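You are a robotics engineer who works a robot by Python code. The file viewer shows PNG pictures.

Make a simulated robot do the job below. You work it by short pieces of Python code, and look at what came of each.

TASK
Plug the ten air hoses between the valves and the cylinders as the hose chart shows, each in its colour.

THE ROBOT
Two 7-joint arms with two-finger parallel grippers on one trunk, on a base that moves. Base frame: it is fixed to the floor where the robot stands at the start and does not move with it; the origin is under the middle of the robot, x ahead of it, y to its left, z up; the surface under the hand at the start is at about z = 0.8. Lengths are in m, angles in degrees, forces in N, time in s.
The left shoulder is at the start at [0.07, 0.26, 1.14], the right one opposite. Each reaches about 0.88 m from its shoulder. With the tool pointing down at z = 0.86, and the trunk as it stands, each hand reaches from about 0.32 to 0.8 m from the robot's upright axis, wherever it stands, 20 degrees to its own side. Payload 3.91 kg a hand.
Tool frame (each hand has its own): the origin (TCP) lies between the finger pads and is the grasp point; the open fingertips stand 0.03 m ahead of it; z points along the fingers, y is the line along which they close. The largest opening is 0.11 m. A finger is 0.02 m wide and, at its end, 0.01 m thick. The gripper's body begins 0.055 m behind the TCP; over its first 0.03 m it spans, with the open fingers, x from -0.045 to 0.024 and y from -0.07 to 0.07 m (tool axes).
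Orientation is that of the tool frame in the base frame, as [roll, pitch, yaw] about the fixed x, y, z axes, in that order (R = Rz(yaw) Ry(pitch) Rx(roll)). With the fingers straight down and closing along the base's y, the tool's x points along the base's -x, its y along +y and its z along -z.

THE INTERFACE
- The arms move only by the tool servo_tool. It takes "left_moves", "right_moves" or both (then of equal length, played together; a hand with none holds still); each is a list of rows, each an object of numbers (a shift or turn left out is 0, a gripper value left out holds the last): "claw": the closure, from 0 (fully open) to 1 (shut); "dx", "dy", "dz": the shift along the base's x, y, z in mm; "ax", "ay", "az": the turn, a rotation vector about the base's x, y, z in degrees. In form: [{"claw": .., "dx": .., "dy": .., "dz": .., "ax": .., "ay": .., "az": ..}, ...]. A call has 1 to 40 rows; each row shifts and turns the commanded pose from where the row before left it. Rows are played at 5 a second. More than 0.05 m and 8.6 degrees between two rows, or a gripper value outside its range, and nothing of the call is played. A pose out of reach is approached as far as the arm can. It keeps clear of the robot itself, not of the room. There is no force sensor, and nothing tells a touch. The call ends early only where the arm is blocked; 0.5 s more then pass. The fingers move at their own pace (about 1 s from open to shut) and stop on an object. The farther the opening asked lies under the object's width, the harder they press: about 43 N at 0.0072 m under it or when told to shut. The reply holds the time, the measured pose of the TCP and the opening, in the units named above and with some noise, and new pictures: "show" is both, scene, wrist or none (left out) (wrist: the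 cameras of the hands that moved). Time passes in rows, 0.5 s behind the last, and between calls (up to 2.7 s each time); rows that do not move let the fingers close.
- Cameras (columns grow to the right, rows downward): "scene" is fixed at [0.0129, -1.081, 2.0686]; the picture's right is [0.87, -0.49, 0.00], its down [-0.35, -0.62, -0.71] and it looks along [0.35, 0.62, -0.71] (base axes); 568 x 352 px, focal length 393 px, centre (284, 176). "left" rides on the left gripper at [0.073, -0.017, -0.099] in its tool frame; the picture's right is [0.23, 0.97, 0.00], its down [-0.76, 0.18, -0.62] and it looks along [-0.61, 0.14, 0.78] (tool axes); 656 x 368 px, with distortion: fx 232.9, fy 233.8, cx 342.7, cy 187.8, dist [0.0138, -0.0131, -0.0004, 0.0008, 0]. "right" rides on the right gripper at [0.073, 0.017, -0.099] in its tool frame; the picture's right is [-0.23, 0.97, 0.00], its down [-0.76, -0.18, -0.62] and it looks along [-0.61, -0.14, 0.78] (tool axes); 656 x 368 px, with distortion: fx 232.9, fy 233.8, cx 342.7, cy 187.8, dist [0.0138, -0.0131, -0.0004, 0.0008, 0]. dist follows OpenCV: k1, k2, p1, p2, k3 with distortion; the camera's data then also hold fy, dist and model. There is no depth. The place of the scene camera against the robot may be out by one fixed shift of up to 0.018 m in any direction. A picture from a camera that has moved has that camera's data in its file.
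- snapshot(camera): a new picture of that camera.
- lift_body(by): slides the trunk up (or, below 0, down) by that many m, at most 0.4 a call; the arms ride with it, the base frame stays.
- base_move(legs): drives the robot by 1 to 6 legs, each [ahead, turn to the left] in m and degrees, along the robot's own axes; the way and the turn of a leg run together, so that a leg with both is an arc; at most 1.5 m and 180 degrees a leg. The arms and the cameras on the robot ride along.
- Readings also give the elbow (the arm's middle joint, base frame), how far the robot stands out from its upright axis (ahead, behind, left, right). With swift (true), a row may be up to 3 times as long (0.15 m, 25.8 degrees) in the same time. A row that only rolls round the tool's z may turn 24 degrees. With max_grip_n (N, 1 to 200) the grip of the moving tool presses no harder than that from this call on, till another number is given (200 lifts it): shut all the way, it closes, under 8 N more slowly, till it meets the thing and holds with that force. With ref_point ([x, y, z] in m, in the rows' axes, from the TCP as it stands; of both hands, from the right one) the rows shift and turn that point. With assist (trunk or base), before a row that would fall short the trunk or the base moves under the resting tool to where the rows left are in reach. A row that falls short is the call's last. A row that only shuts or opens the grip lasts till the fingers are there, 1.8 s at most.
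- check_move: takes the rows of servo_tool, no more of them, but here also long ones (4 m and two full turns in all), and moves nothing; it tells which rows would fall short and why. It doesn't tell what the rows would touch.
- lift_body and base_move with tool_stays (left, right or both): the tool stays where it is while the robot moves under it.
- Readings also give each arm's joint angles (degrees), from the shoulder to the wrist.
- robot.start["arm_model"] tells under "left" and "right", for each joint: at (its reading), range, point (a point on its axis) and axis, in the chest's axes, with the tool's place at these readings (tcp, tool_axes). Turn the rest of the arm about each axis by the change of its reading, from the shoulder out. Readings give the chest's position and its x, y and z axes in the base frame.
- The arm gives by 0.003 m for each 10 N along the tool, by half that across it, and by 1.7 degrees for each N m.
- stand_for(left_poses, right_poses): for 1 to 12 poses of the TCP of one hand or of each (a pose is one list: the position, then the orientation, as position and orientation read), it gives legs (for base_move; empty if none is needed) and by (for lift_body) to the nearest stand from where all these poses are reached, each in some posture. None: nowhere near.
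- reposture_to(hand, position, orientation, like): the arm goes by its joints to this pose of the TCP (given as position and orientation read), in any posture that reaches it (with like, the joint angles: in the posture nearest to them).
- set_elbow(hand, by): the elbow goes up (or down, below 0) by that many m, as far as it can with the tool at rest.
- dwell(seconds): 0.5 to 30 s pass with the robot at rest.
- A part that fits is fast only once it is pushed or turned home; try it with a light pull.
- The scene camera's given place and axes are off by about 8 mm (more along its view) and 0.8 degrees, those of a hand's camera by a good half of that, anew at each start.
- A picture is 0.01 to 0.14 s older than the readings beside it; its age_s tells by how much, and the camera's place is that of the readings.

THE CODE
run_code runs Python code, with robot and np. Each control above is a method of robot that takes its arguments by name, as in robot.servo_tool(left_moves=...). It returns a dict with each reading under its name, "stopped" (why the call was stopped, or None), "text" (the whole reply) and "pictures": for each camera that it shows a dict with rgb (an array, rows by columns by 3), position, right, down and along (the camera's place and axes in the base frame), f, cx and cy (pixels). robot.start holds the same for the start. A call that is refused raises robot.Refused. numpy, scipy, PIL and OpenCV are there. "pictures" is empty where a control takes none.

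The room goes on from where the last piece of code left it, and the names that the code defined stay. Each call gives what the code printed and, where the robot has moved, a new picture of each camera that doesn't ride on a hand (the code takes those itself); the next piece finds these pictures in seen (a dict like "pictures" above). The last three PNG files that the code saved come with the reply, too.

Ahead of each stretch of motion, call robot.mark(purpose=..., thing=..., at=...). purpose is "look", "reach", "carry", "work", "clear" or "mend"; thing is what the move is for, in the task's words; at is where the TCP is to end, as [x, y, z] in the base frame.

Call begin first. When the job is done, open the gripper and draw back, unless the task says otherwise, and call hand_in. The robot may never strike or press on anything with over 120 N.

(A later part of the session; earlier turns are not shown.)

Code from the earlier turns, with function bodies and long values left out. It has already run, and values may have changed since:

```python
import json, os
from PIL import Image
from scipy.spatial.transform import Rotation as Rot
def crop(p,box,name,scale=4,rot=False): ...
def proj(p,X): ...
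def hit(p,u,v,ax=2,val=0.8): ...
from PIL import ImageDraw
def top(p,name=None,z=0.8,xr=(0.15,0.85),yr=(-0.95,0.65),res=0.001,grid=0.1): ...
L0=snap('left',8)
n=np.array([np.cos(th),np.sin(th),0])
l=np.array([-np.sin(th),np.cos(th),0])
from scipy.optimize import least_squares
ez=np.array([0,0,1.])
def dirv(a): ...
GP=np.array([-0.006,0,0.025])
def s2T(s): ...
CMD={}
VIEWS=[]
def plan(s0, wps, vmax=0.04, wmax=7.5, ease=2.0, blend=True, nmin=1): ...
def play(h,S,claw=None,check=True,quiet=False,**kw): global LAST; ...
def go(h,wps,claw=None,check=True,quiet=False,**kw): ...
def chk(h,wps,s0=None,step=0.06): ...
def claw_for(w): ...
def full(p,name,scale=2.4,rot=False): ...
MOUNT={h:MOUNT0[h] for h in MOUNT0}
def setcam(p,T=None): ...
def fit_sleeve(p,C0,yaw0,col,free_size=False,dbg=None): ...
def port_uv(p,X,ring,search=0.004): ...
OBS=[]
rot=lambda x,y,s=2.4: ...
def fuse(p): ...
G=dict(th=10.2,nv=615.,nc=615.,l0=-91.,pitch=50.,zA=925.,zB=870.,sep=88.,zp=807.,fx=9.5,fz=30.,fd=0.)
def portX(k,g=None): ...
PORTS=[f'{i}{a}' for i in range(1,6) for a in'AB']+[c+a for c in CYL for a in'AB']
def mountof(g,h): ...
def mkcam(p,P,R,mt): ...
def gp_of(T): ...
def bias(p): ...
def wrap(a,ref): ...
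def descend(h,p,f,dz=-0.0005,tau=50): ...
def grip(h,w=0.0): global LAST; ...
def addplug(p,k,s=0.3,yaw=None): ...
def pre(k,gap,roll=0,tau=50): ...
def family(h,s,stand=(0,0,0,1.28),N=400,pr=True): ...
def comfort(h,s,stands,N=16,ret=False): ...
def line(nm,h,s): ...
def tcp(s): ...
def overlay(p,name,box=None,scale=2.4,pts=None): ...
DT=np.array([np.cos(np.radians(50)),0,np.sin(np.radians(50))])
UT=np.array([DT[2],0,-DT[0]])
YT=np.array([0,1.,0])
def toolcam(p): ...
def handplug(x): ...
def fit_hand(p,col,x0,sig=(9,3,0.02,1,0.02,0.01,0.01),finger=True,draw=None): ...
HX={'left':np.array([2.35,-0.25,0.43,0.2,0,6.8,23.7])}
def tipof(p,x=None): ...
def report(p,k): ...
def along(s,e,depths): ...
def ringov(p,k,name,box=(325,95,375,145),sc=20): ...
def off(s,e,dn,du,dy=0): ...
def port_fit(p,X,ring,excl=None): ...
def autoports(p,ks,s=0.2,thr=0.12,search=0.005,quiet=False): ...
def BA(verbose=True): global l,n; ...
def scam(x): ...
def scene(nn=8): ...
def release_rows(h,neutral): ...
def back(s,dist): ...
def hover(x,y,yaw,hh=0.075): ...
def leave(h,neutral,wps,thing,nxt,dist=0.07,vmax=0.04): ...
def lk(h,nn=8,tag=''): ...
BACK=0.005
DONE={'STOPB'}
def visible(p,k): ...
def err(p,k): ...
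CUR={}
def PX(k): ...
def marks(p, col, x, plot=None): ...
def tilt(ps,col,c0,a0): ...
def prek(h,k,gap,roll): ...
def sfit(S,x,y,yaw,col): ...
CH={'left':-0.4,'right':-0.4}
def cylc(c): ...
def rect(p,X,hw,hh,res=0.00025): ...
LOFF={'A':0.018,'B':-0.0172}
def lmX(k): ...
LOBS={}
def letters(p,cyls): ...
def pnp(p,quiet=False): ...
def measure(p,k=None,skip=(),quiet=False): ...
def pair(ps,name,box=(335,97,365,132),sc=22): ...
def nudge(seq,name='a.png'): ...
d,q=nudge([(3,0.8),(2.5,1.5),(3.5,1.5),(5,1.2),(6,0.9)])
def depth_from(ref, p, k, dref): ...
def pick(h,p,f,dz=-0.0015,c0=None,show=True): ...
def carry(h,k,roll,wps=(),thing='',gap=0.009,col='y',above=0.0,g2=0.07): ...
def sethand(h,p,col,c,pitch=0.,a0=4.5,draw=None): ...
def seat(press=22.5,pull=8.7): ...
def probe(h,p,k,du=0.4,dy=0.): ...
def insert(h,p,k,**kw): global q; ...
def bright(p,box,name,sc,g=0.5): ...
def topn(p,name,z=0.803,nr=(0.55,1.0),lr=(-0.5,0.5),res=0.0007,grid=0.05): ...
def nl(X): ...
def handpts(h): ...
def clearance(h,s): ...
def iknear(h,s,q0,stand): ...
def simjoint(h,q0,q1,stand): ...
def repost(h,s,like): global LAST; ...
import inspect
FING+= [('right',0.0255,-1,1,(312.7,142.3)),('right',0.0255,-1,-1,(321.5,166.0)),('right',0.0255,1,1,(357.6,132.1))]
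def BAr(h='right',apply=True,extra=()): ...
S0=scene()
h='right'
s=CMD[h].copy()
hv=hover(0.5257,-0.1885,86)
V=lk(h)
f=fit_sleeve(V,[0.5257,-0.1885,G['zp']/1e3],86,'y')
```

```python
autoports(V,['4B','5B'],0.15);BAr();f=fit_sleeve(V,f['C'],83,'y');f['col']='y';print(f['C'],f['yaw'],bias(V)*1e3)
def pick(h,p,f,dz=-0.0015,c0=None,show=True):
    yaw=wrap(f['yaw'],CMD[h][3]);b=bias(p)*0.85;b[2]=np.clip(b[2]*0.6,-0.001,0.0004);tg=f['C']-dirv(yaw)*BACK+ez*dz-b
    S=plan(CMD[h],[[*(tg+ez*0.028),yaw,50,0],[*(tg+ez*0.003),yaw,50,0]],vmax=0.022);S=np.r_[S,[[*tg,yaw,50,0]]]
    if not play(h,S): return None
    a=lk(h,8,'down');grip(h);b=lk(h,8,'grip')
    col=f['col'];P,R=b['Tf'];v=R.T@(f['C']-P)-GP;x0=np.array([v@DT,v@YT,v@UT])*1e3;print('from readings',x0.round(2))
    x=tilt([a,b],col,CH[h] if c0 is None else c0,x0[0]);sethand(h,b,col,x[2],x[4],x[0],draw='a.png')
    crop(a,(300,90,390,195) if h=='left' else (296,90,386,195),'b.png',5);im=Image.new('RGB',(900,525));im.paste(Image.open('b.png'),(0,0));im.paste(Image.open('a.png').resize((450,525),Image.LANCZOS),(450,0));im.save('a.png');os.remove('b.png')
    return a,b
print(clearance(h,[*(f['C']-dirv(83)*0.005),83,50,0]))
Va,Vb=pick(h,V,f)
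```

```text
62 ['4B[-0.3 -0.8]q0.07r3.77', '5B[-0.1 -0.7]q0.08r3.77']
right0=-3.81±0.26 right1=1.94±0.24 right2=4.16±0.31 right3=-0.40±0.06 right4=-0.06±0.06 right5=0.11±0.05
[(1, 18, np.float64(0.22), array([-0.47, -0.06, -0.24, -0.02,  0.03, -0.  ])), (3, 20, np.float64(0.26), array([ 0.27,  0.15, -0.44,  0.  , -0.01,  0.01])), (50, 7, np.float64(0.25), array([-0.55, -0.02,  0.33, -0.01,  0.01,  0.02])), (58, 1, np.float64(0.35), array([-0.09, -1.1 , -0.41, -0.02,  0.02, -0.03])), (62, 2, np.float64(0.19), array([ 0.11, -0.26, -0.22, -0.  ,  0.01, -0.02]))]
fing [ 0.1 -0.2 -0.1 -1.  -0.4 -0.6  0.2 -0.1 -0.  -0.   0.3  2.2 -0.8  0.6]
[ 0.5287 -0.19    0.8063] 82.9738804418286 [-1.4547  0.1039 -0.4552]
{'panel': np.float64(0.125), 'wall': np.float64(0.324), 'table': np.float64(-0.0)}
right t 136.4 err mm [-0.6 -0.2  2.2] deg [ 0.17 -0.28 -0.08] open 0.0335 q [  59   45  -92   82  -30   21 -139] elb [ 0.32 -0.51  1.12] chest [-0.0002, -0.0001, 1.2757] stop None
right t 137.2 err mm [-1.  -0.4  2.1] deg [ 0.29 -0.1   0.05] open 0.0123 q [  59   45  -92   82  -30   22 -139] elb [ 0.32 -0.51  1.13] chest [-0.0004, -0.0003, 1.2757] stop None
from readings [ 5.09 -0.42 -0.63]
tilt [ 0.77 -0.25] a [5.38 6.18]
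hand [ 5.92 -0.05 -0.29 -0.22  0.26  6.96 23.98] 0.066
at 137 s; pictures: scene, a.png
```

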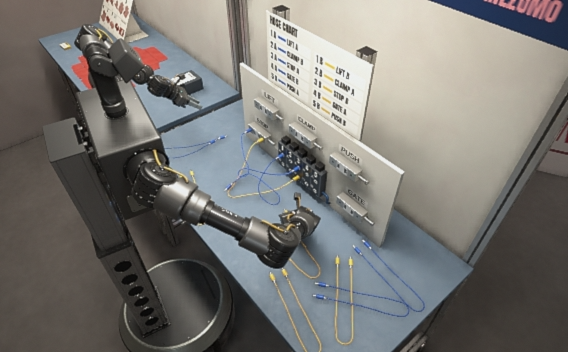

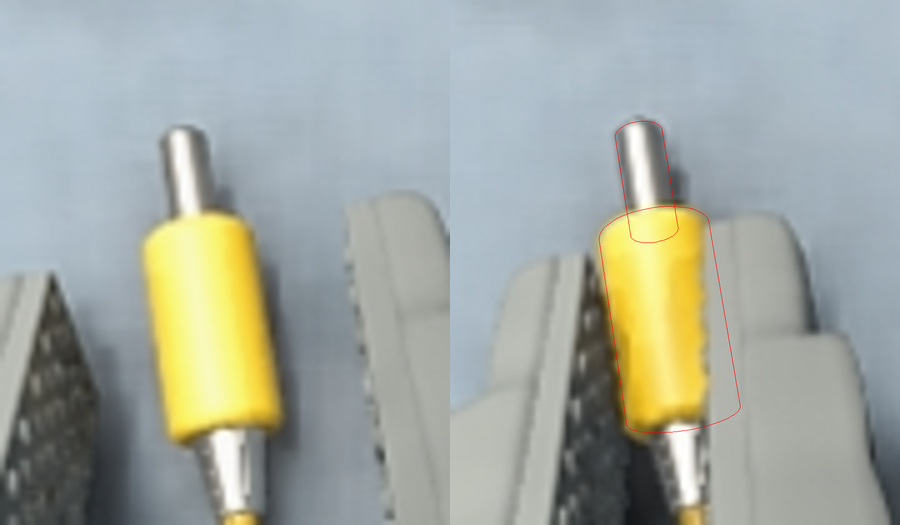

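```python
def carry2(h,k,roll,wps,thing='',gap=0.009,col='y',vmax=0.035,tail=(0.006,0.002,0)):
    robot.mark(purpose='carry',thing=thing or f'hose plug to {k}',at=tcp(prek(h,k,0,roll)))
    S=plan(CMD[h],list(wps)+[prek(h,k,gap+0.009,roll)],vmax=vmax)
    S=np.r_[S,[prek(h,k,gap+t,roll) for t in tail]]
    t=chk(h,list(wps)+[prek(h,k,gap+0.009,roll),prek(h,k,-0.02,roll)],step=0.04)
    if 'every row' not in t: print(t);return None
    if not play(h,S,check=False): return None
    p=lk(h,10,'pre '+k);measure(p);x=HX[h];sethand(h,p,col,x[2],x[4],x[0]);err(p,k)
    overlay(p,'a.png',scale=2);bx=(325,85,375,145) if h=='left' else (302,85,352,145);ringov(p,k,'b.png',bx,10)
    return p
def upu(s,d):
    a=np.array(s,float);a[:3]+=s2T(s)[1]@UT*d;return a
s=CMD[h].copy()
w=[s+[0,0,0.09,-10,0,0],upu(prek(h,'1B',0.075,45),0.115),upu(prek(h,'1B',0.028,45),0.035)]
print(np.round(w,3));print([clearance(h,a) for a in w]);print(chk(h,w+[prek(h,'1B',-0.02,45)],step=0.04))
V2=carry2(h,'1B',45,w,'yellow hose plug to valve 1B')
```

```text
[[ 0.529 -0.195  0.895 72.974 50.     0.   ]
 [ 0.539 -0.081  0.95  10.074 49.738 45.   ]
 [ 0.575 -0.018  0.894 10.074 49.738 45.   ]]
[{'panel': np.float64(0.134), 'wall': np.float64(0.333), 'table': np.float64(0.089)}, {'panel': np.float64(0.126), 'wall': np.float64(0.325), 'table': np.float64(0.124)}, {'panel': np.float64(0.079), 'wall': np.float64(0.278), 'table': np.float64(0.067)}]
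every row is in reach
right t 141.5 err mm [ 1.2  0.2 -1. ] deg [0.01 0.06 0.27] open 0.0122 q [ 42  25 -78  96   0 -34 -73] elb [ 0.31 -0.39  1.02] chest [0.0002, -0.0002, 1.2803] stop None
65 ['1B rej0.11', '2B rej0.11']
no landmarks
hand [ 5.84 -0.17 -0.29 -0.97  0.26  6.95 23.89] 0.071
1B port-tip n 8.04 u -0.31 y 0.24 | axis l 0.88 z 0.68
at 142 s; pictures: scene, a.png, b.png
```

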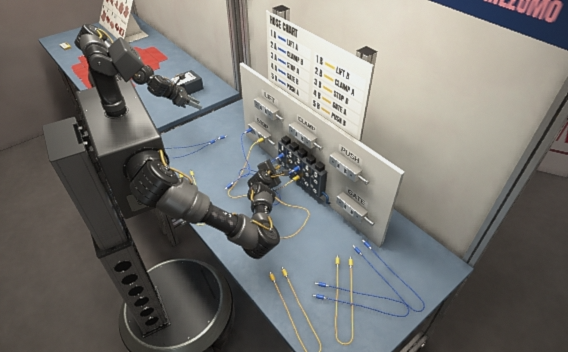

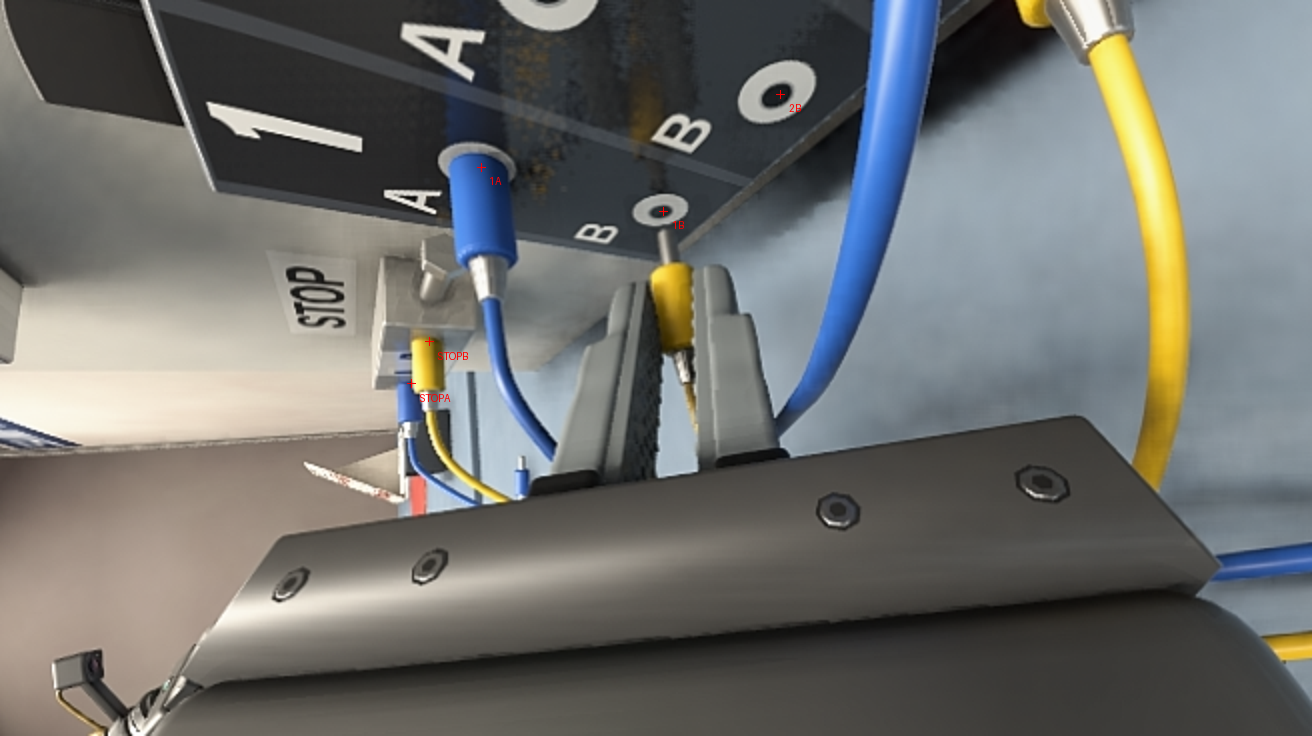

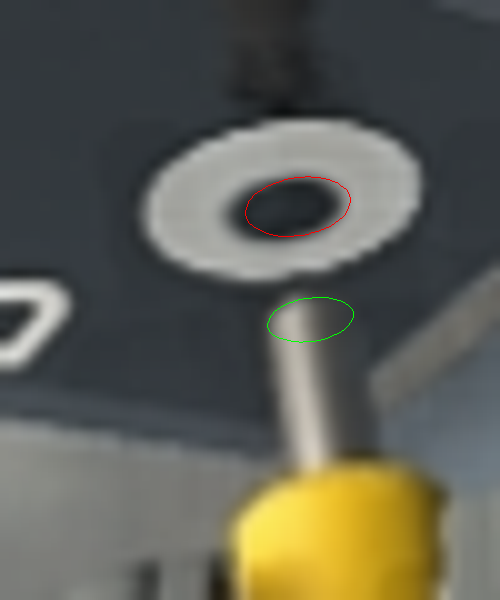

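```python
for k in['1B','2B']:
    f_=port_fit(V2,portX(k),True);print(k,f_['uv'],proj(V2,portX(k)),f_['x'],f_['q'],f_['co'])
```

```text
1B [329.838  105.0583] [331.311  105.2244] [ 0.1845  1.0109  3.6758  9.0507 -0.3962] 0.11504099179096998 [  46.7976  118.0939 -116.5066]
2B [387.7049  46.7418] [389.8669  46.7088] [0.4778 0.9548 3.6089 9.0537 0.5001] 0.11056851925428676 [  42.8512 -147.8906  138.083 ]
at 142 s; pictures: none, as the robot has not moved
```

```python
src=inspect.getsource(port_fit)
src=src.replace("x=np.array([0,0,3.4,9.3,0.8])","rt=p.get('h')=='right';b0=0.5 if rt else 0.8;r0=3.55 if rt else 3.4;x=np.array([0,0,r0,9.3,b0])")
src=src.replace("/x[4])","/max(x[4],0.35))").replace("(x[2]-3.4)/0.1","(x[2]-r0)/0.1").replace("(x[4]-0.8)/0.1","(x[4]-b0)/0.05")
exec(src);PORTFIT_SRC=src
def measure(p,k=None,skip=(),quiet=False):
    tgt=k or p['tag'].split()[-1];T=portX(tgt);rt=p['h']=='right'
    ks=[a for a in PORTS if a not in DONE and a not in skip and visible(p,a)]
    ks=[a for a in ks if np.linalg.norm(portX(a)-p['position'])<0.33 and (portX(a)-p['position'])@n/np.linalg.norm(portX(a)-p['position'])>0.16]
    autoports(p,ks,0.07 if rt else 0.12,thr=0.17 if rt else 0.11,quiet=quiet)
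    for i,o in enumerate(OBS):
        if o[0]==p['id'] and (o[1][0].isdigit()!=tgt[0].isdigit() or (not o[1][0].isdigit() and o[1][:-1]!=tgt[:-1])): OBS[i]=(o[0],o[1],o[2],max(o[3],0.45))
    if not tgt[0].isdigit(): letters(p,[tgt[:-1]])
    pnp(p)
measure(V2);BAr();measure(V2);x=HX[h]
x=tilt([Va,Vb],'y',CH[h],5.1);sethand(h,V2,'y',x[2],x[4],x[0]);err(V2,'1B')
bx=(310,70,352,140);sc=14;a=V2['rgb'][bx[1]:bx[3],bx[0]:bx[2]];a=np.clip((a-15)*2.2,0,255).astype(np.uint8);im=Image.fromarray(a).resize((a.shape[1]*sc,a.shape[0]*sc),Image.BICUBIC);im2=im.copy();dr=ImageDraw.Draw(im2)
tp,d=tipof(V2);t=np.linspace(0,2*np.pi,60);c_=np.cos(t)[:,None]*l+np.sin(t)[:,None]*ez
for X,r,col in((portX('1B'),0.0035,(255,0,0)),(tp,0.00275,(0,255,0)),(tp+2*n*((portX('1B')-tp)@n),0.00275,(0,255,255))):
    uv=proj(V2,X+r*c_);dr.line([tuple((a+.5-bx[:2])*sc) for a in uv],fill=col)
Image.fromarray(np.hstack([np.array(im),np.array(im2)])).save('a.png')
```

```text
65 ['1B[-1.5 -0.2]q0.11r3.68', '2B[-2.2  0. ]q0.11r3.61']
   pnp e [-0.24 -0.79 -0.59 -0.01  0.01  0.  ] n 2 rms 0.17 sd_u 0.3
right0=-3.80±0.25 right1=2.01±0.23 right2=4.10±0.29 right3=-0.40±0.06 right4=-0.06±0.05 right5=0.11±0.05
[(1, 18, np.float64(0.22), array([-0.46, -0.09, -0.27, -0.02,  0.03, -0.  ])), (3, 20, np.float64(0.26), array([ 0.27,  0.13, -0.47,  0.  , -0.01,  0.01])), (50, 7, np.float64(0.24), array([-0.55, -0.04,  0.29, -0.01,  0.01,  0.02])), (58, 1, np.float64(0.35), array([-0.11, -1.05, -0.43, -0.02,  0.02, -0.03])), (62, 2, np.float64(0.19), array([ 0.07, -0.23, -0.25, -0.  ,  0.01, -0.02])), (65, 2, np.float64(0.2), array([-0.2 , -0.7 , -0.58, -0.01,  0.01,  0.  ]))]
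fing [ 0.  -0.2 -0.3 -1.  -0.5 -0.6  0.2 -0.1 -0.1 -0.   0.2  2.2 -0.9  0.6]
65 ['1B[-0.  -0.1]q0.12r3.69', '2B[-0.  0.]q0.11r3.63']
   pnp e [-0.21 -0.71 -0.58 -0.01  0.01  0.  ] n 2 rms 0.17 sd_u 0.3
tilt [0.77 0.14] a [5.29 6.14]
hand [ 5.79 -0.13 -0.3  -0.87  0.46  6.95 23.94] 0.07
1B port-tip n 8.42 u -0.44 y -0.72 | axis l 0.67 z 0.74
at 142 s; pictures: a.png
```

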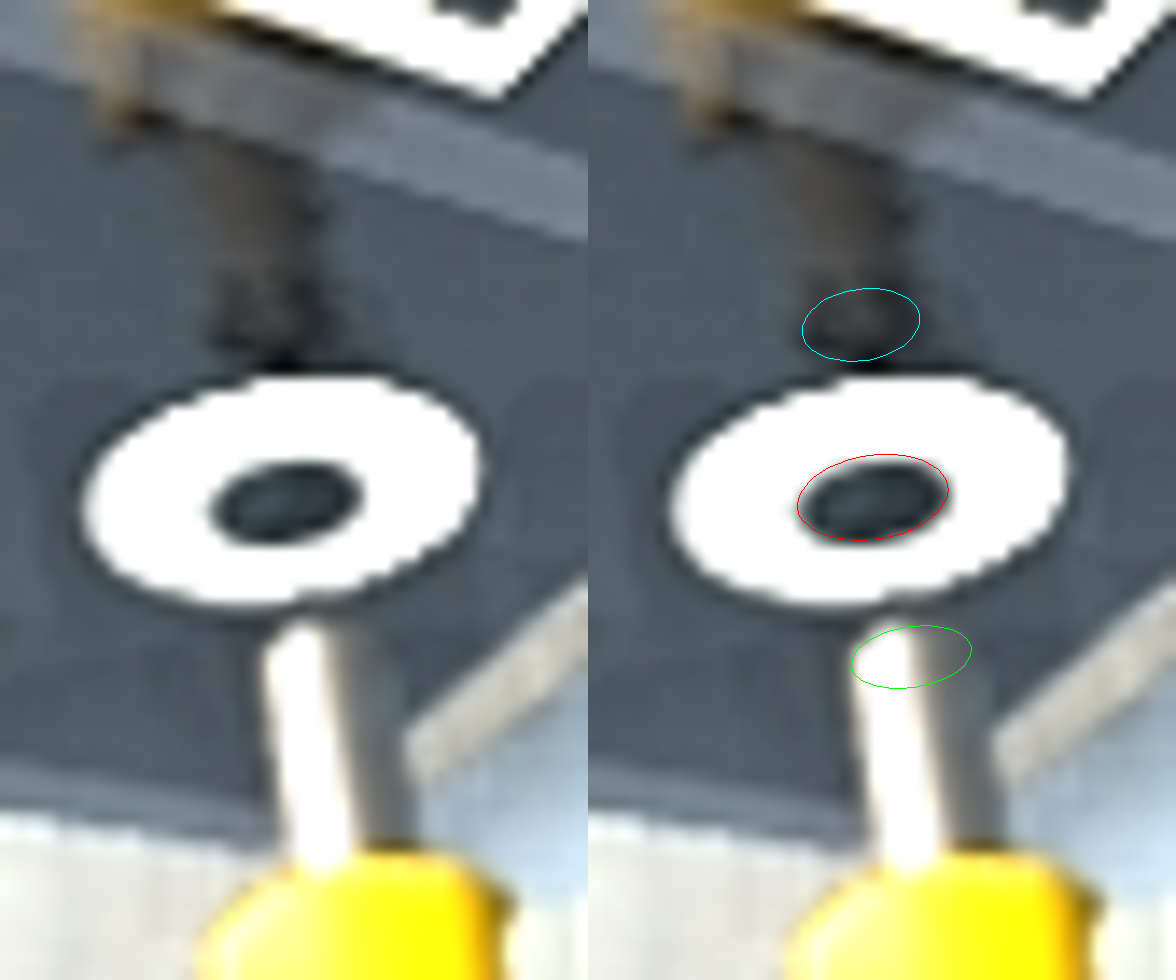

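```python
def boxr(h): return (335,97,365,132) if h=='left' else (315,92,345,127)
def insert(h,p,k,**kw):
    global q
    d,q=probe(h,p,k,**kw)
    if d>2.4: return seat()
    pair([p,q],'c.png',boxr(h));print('NOT ENTERED',d);return False
def nudge(seq,name='a.png'):
    s,e,k,h=[CUR[a] for a in('s','e','k','h')]
    play(h,[off(s,e,*a) for a in seq],check=False);CUR['du']=seq[-1][1];CUR['dy']=seq[-1][2] if len(seq[-1])>2 else 0
    q2=lk(h,8,'probe '+k);measure(q2,skip=[k]);e2=err(q2,k);pair([q,q2],name,boxr(h));return -e2@n*1e3,q2
insert(h,V2,'1B',du=0.25)
```

```text
1B port-tip n 8.42 u -0.44 y -0.72 | axis l 0.67 z 0.74
right t 143.3 err mm [-0.6  0.2 -0.4] deg [-0.09  0.23  0.26] open 0.0122 q [ 43  24 -77  93  -2 -32 -72] elb [ 0.32 -0.39  1.02] chest [-0.0003, -0.0003, 1.2803] stop None
   pnp e [-0.31 -1.53 -0.74  0.04  0.06 -0.01] n 2 rms 0.38 sd_u 0.15
1B port-tip n -3.20 u -0.19 y 0.16 | axis l 0.76 z 0.57
   pnp e [-0.7  -0.63 -1.01  0.01  0.02 -0.01] n 2 rms 0.12 sd_u 0.17
1B port-tip n -13.08 u 0.17 y 0.23 | axis l 1.25 z 0.23
right t 145.8 err mm [5.8 0.9 0. ] deg [-0.06  0.1   0.02] open 0.0122 q [ 44  24 -77  92  -2 -32 -72] elb [ 0.32 -0.38  1.03] chest [0.0016, 0.0001, 1.2796] stop None
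   pnp e [-0.46 -1.11 -0.67 -0.    0.01 -0.01] n 2 rms 0.12 sd_u 0.17
1B port-tip n -13.07 u 0.13 y 0.19 | axis l 0.50 z 0.65
depth pressed 13.08 pulled 13.07 HOLDS
at 146 s; pictures: scene, c.png
```

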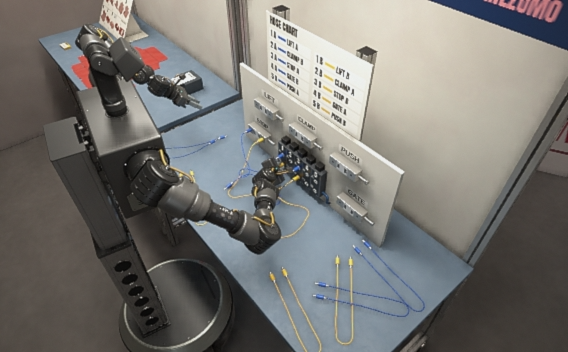

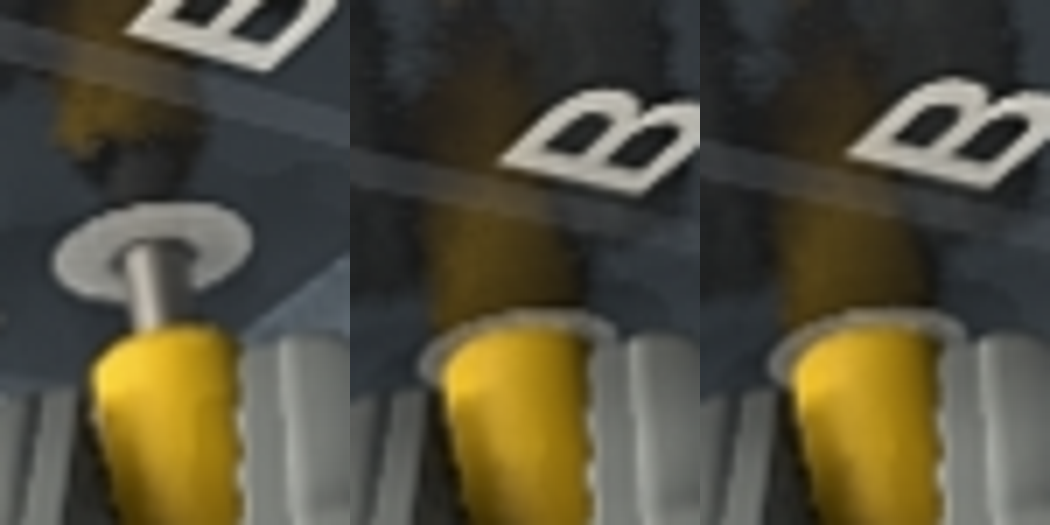

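```python
S0=scene();top(S0,'a.png',z=0.806,xr=(0.12,0.75),yr=(-0.6,0.55),res=0.0008)
VL=lk('left');overlay(VL,'b.png',scale=2)
VR=lk('right');overlay(VR,'c.png',scale=2)
```

```text
at 146 s; pictures: a.png, b.png, c.png
```

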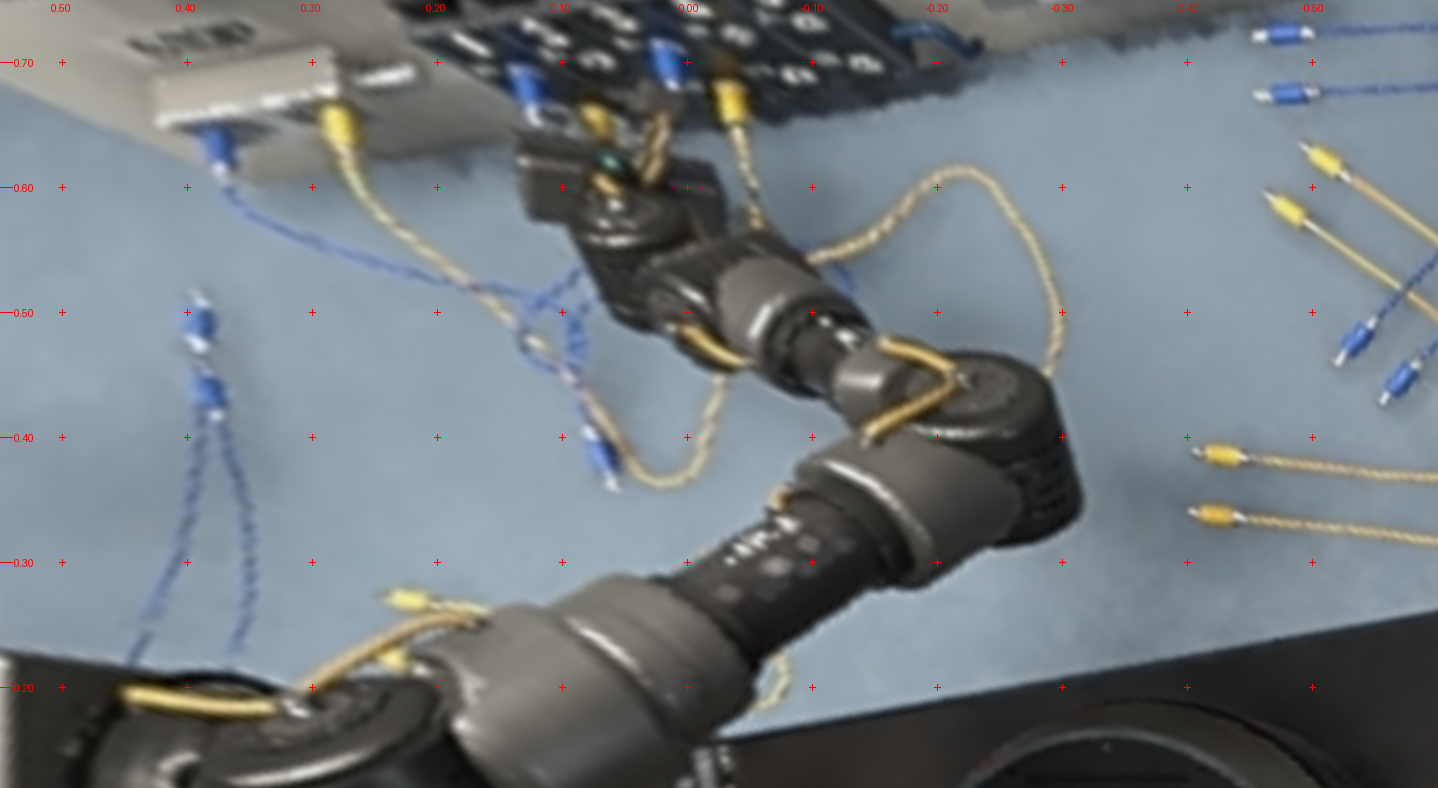

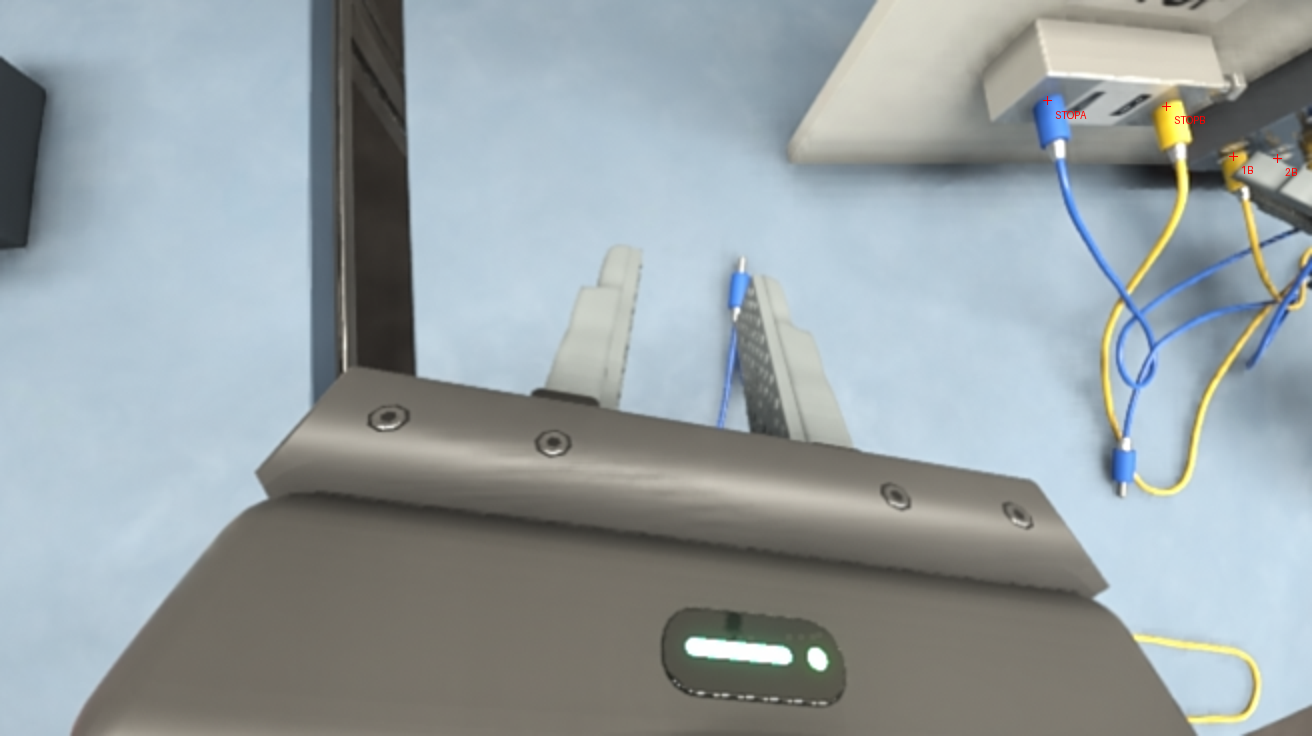

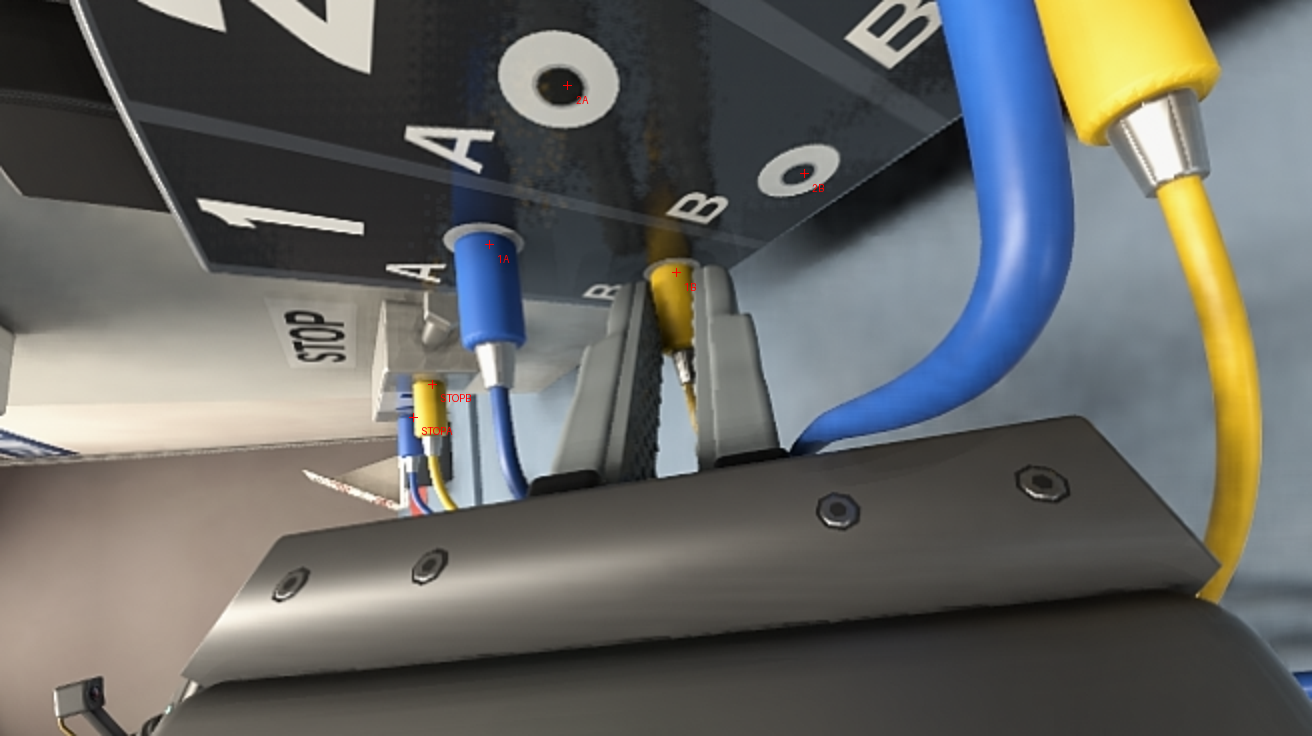

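```python
OPEN=0.026
hv=hover(0.415,-0.195,102,0.10)
print(chk(h,[back(CUR['neutral'],0.08),[0.48,-0.12,0.97,45,50,20],hv],step=0.04))
leave(h,CUR['neutral'],[[0.48,-0.12,0.97,45,50,20],hv],'yellow hose plug in valve 1B',('reach','yellow hose plug for LIFT B'),dist=0.08)
V=lk(h);overlay(V,'a.png',scale=2);top(V,'b.png',z=0.806,xr=(0.25,0.65),yr=(-0.4,0.15),res=0.0005,grid=0.05)
```

```text
every row is in reach
right t 150.9 err mm [ 0.9 -0.1 -1.6] deg [ 0.18  0.1  -0.12] open 0.0261 q [  65   57  -89  106  -46   24 -144] elb [ 0.28 -0.56  1.19] chest [-0.0003, -0.0008, 1.2779] stop None
at 151 s; pictures: scene, a.png, b.png
```

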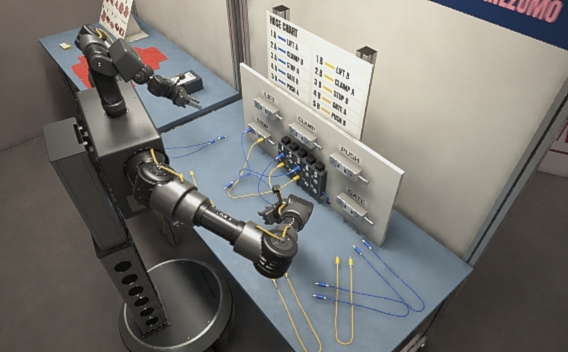

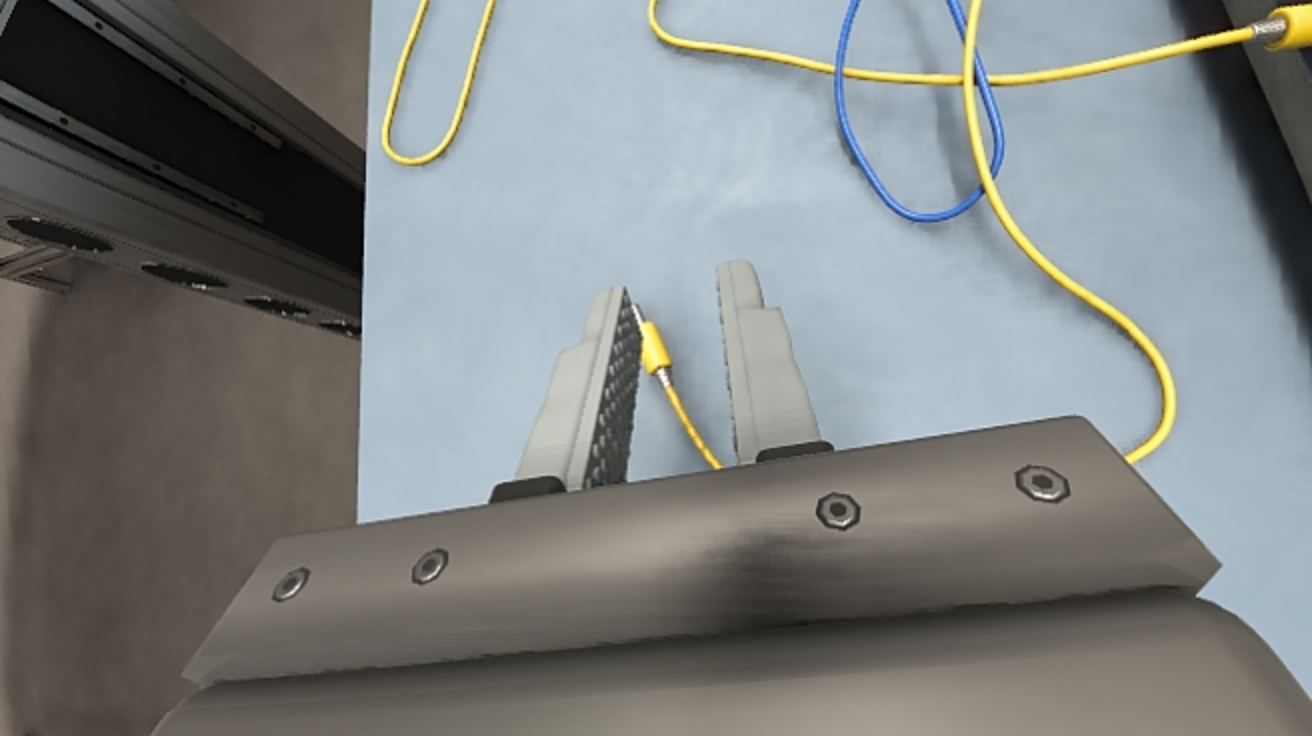

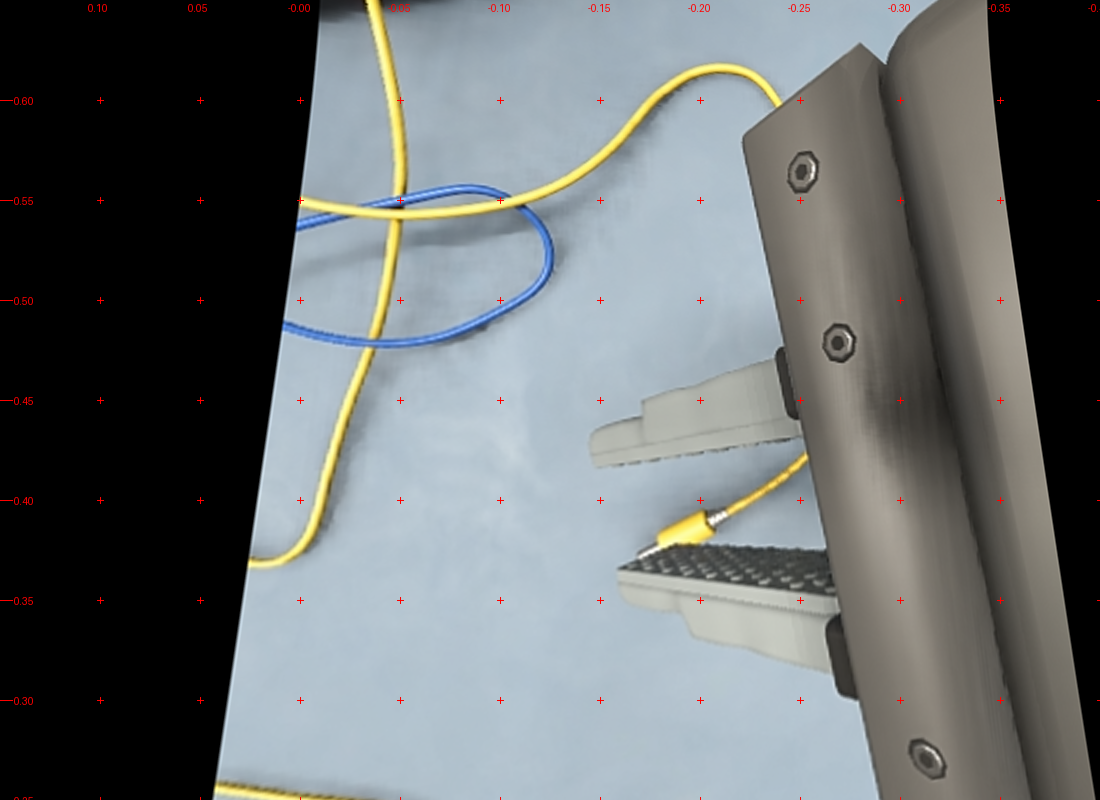

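```python
go(h,[hover(0.385,-0.193,117,0.06)],claw_for(0.034))
V=lk(h);f=fit_sleeve(V,[0.385,-0.193,G['zp']/1e3],117,'y');f['col']='y';print(f)
if f['rms']<0.14 and abs(f['yaw']-117)<10: Va,Vb=pick(h,V,f)
```

```text
right t 152.3 err mm [ 0.7  0.1 -1. ] deg [ 0.06  0.1  -0.12] open 0.0343 q [  66   50  -95   98  -52   30 -160] elb [ 0.31 -0.53  1.17] chest [-0.0003, -0.0006, 1.2779] stop None
{'C': array([ 0.3823, -0.1945,  0.8063]), 'yaw': np.float64(116.93685006620464), 'r': np.float64(0.007209179283644746), 'ln': np.float64(0.02366018869037542), 'uv': array([346.8013, 165.6031]), 'rms': np.float64(0.13155006523256946), 'col': 'y'}
right t 153.8 err mm [-0.7  0.5  0.2] deg [ 0.24  0.19 -0.06] open 0.034 q [  61   46  -98   91  -49   29 -165] elb [ 0.32 -0.51  1.14] chest [-0.0004, -0.0007, 1.278] stop None
right t 154.7 err mm [-0.5  0.4  0.2] deg [0.18 0.09 0.16] open 0.0125 q [  61   46  -98   91  -49   29 -165] elb [ 0.31 -0.51  1.14] chest [-0.0008, -0.0007, 1.2779] stop None
from readings [4.32 0.34 0.52]
tilt [ 0.65 -0.4 ] a [6.01 6.96]
hand [ 6.79  0.08 -0.29  0.03  0.13  6.94 23.87] 0.06
at 155 s; pictures: scene, a.png
```

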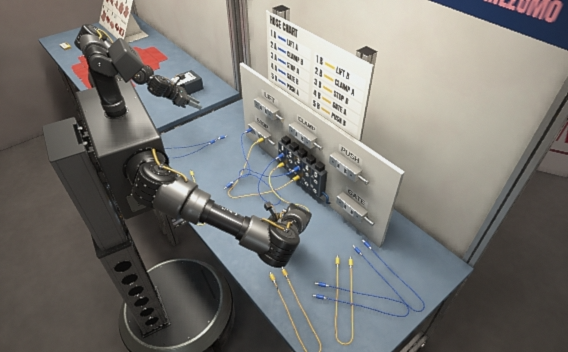

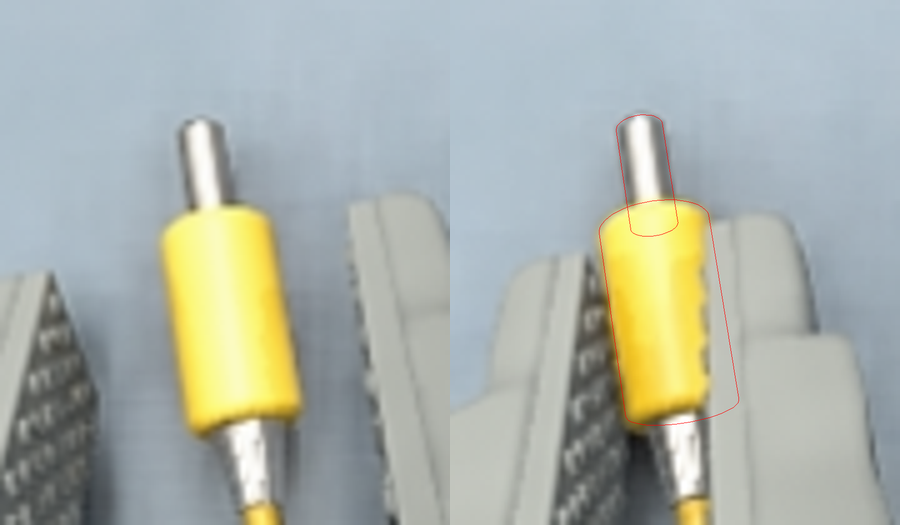

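```python
s=CMD[h].copy()
w=[s+[0.01,0,0.12,-15,0,0],[0.46,-0.04,1.07,40,50,25],prek(h,'LIFTB',0.07,40)]
print([clearance(h,a) for a in w+[prek(h,'LIFTB',-0.013,40)]])
V2=carry2(h,'LIFTB',40,w,'yellow hose plug to LIFT B')
```

```text
[{'panel': np.float64(0.238), 'wall': np.float64(0.437), 'table': np.float64(0.119)}, {'panel': np.float64(0.18), 'wall': np.float64(0.379), 'table': np.float64(0.253)}, {'panel': np.float64(0.122), 'wall': np.float64(0.321), 'table': np.float64(0.267)}, {'panel': np.float64(0.039), 'wall': np.float64(0.238), 'table': np.float64(0.267)}]
right t 159.8 err mm [-0.5 -0.1 -0.9] deg [-0.02 -0.26  0.03] open 0.0124 q [ 83  13 -87 111 -47 -53  -9] elb [ 0.44 -0.32  1.24] chest [0.0011, 0.0005, 1.2805] stop None
75 ['2A[-1.   0.4]q0.13r3.87', '2B[-0.7  0.2]q0.13r3.99', 'LIFTA[-0.7  0. ]q0.04r3.40', 'LIFTB[-0.7  0.3]q0.06r3.39']
   ['A@LIFT[-0.  -0.4]0.96', 'B@LIFT[ 0.1 -0.4]0.99']
   pnp e [ 0.06 -0.39 -0.25 -0.05 -0.    0.05] n 6 rms 2.7 sd_u 0.22
hand [ 6.36 -0.03 -0.29  0.06  0.13  6.94 24.15] 0.062
LIFTB port-tip n 9.20 u 0.30 y -0.39 | axis l 0.02 z 0.28
at 160 s; pictures: scene, a.png, b.png
```

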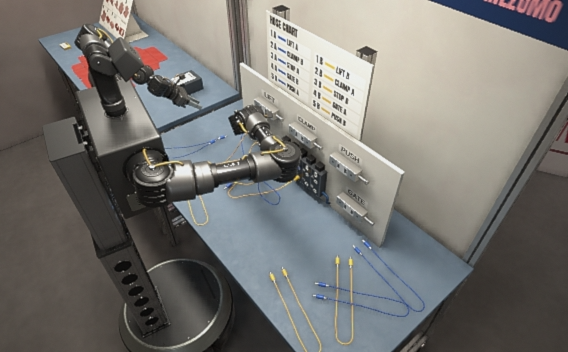

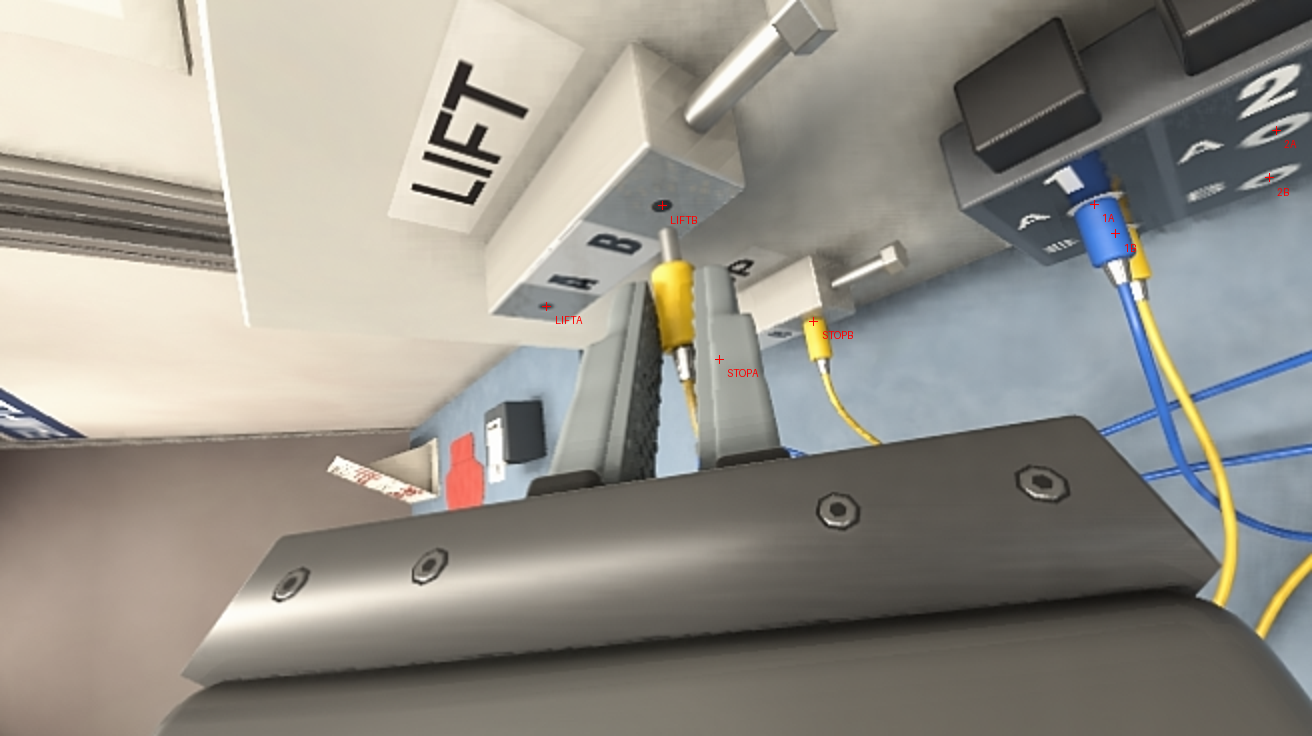

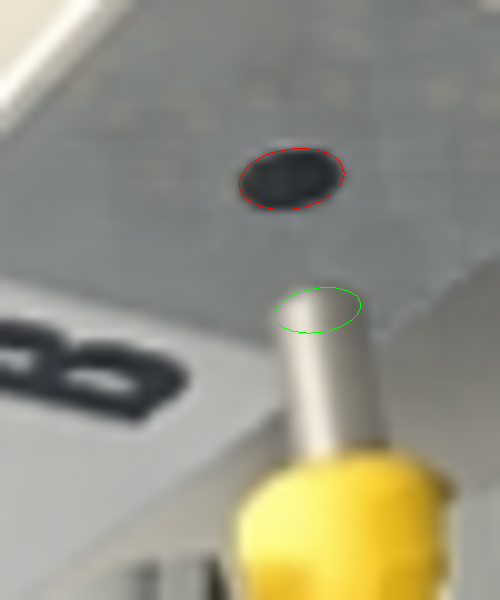

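```python
lo_=LOBS.pop(V2['id']);pnp(V2);err(V2,'LIFTB')
for o in lo_:
    X=lmX(o[1]);P0=V2['position'];r_=hit(V2,*o[2],2,X[2])-P0;t=((X-P0)@n)/(r_@n);Y=P0+t*r_;print(o[1],'dl,dz',((Y-X)@l*1e3).round(2),((Y-X)[2]*1e3).round(2),'ray l/n,z/n',(r_@l/(r_@n)).round(2),(r_[2]/(r_@n)).round(2))
for o in OBS:
    if o[0]==V2['id']: print(o[1],(o[2]-proj(V2,portX(o[1]))).round(2),o[3])
```

```text
   pnp e [ 0.21 -0.3  -0.37 -0.08  0.02  0.06] n 4 rms 0.42 sd_u 0.15
LIFTB port-tip n 9.04 u 0.46 y -0.43 | axis l 0.03 z 0.25
A@LIFT dl,dz -1.02 -0.09 ray l/n,z/n 1.93 -1.07
B@LIFT dl,dz -0.94 -0.12 ray l/n,z/n 1.52 -1.07
2A [-0.14 -0.07] 0.45
2B [ 0.15 -0.16] 0.45
LIFTA [-0.04 -0.04] 0.07
LIFTB [0.03 0.05] 0.08439058537274093
at 160 s; pictures: none, as the robot has not moved
```

```python
def lmX(k):
    if k in PORTS: return portX(k)
    X=cylc(k[2:])+l*LOFF[k[0]]
    return X+(l*-0.00098+ez*-0.0001 if h=='right' else 0)
measure(V2);insert(h,V2,'LIFTB',du=0.25)
```

```text
75 ['2A[-0.1 -0.1]q0.13r3.86', '2B[ 0.2 -0.2]q0.13r3.97', 'LIFTA[-0. -0.]q0.04r3.40', 'LIFTB[0. 0.]q0.06r3.38']
   ['A@LIFT[ 0. -0.]0.96', 'B@LIFT[-0.  0.]0.99']
   pnp e [ 0.22 -0.31 -0.37 -0.07  0.02  0.07] n 6 rms 0.35 sd_u 0.14
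LIFTB port-tip n 9.04 u 0.46 y -0.44 | axis l 0.03 z 0.25
right t 161.5 err mm [-2.2  0.6 -1.5] deg [ 0.14 -0.12  0.19] open 0.0124 q [ 83  13 -87 108 -44 -51 -12] elb [ 0.44 -0.32  1.24] chest [-0.0004, -0.0008, 1.2817] stop None
   ['A@LIFT[-0.3  0.5]0.95', 'B@LIFT[-0.6  0.6]0.91']
   pnp e [ 0.26 -0.71  0.06 -0.07 -0.01 -0.  ] n 5 rms 0.34 sd_u 0.21
LIFTB port-tip n -3.40 u -0.35 y -0.13 | axis l 0.16 z 0.14
   ['A@LIFT[-0.9 -0.5]0.92', 'B@LIFT rej0.13']
   pnp e [-0.37 -0.49 -0.74 -0.05  0.01 -0.01] n 3 rms 0.5 sd_u 0.3
LIFTB port-tip n -13.15 u -0.08 y -0.21 | axis l 0.46 z -0.23
right t 163.7 err mm [ 4.4  0.5 -0.4] deg [ 0.17 -0.25 -0.15] open 0.0124 q [ 83  13 -86 107 -43 -50 -14] elb [ 0.44 -0.32  1.24] chest [0.0024, 0.0014, 1.2806] stop None
   ['A@LIFT[-1.6 -0.7]0.92', 'B@LIFT rej0.19']
   pnp e [-0.56 -0.76 -1.08 -0.05  0.01 -0.01] n 3 rms 0.26 sd_u 0.31
LIFTB port-tip n -13.12 u -0.35 y -0.28 | axis l -0.18 z 0.25
depth pressed 13.15 pulled 13.12 HOLDS
at 164 s; pictures: scene, c.png
```

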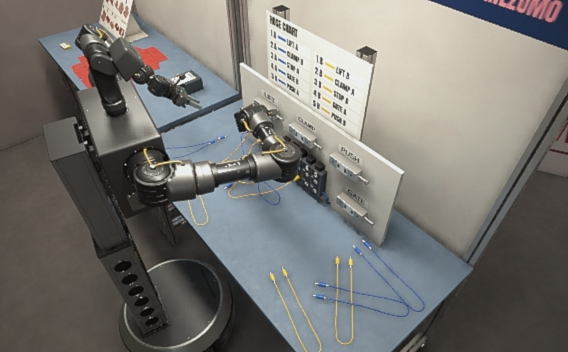

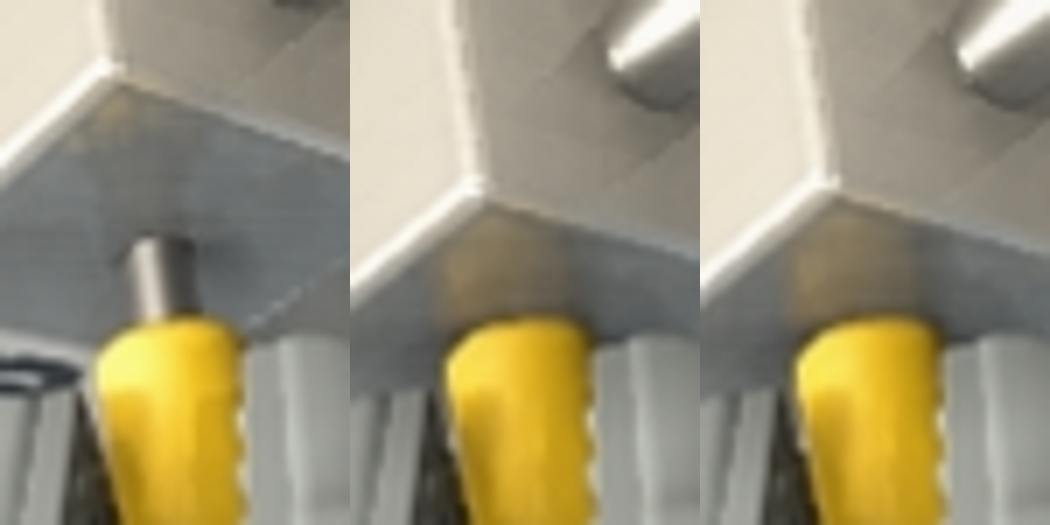

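```python
OPEN=0.034
wp=[[0.43,-0.06,1.13,35,50,25],[0.35,-0.17,1.02,70,50,0]]
leave(h,CUR['neutral'],wp,'yellow hose plug in LIFT B',('clear','yellow hose plug in LIFT B'),dist=0.09)
VR=lk('right');overlay(VR,'a.png',scale=2);VL=lk('left');overlay(VL,'b.png',scale=2)
S0=scene();crop(S0,(190,85,350,225),'c.png',7)
```

```text
NOT PLAYED right hand would fall short: row 10, 11, 12, 13, 14, 15, 16 (row 10: joint 4 at its end (1 is at the shoulder); short by 0.007 m and 2.0 degrees; the last pose is in reach with the trunk moved by 0.05 m; with assist the robot looks for a place from which the rows are in reach)
at 164 s; pictures: scene, a.png, b.png, c.png
```

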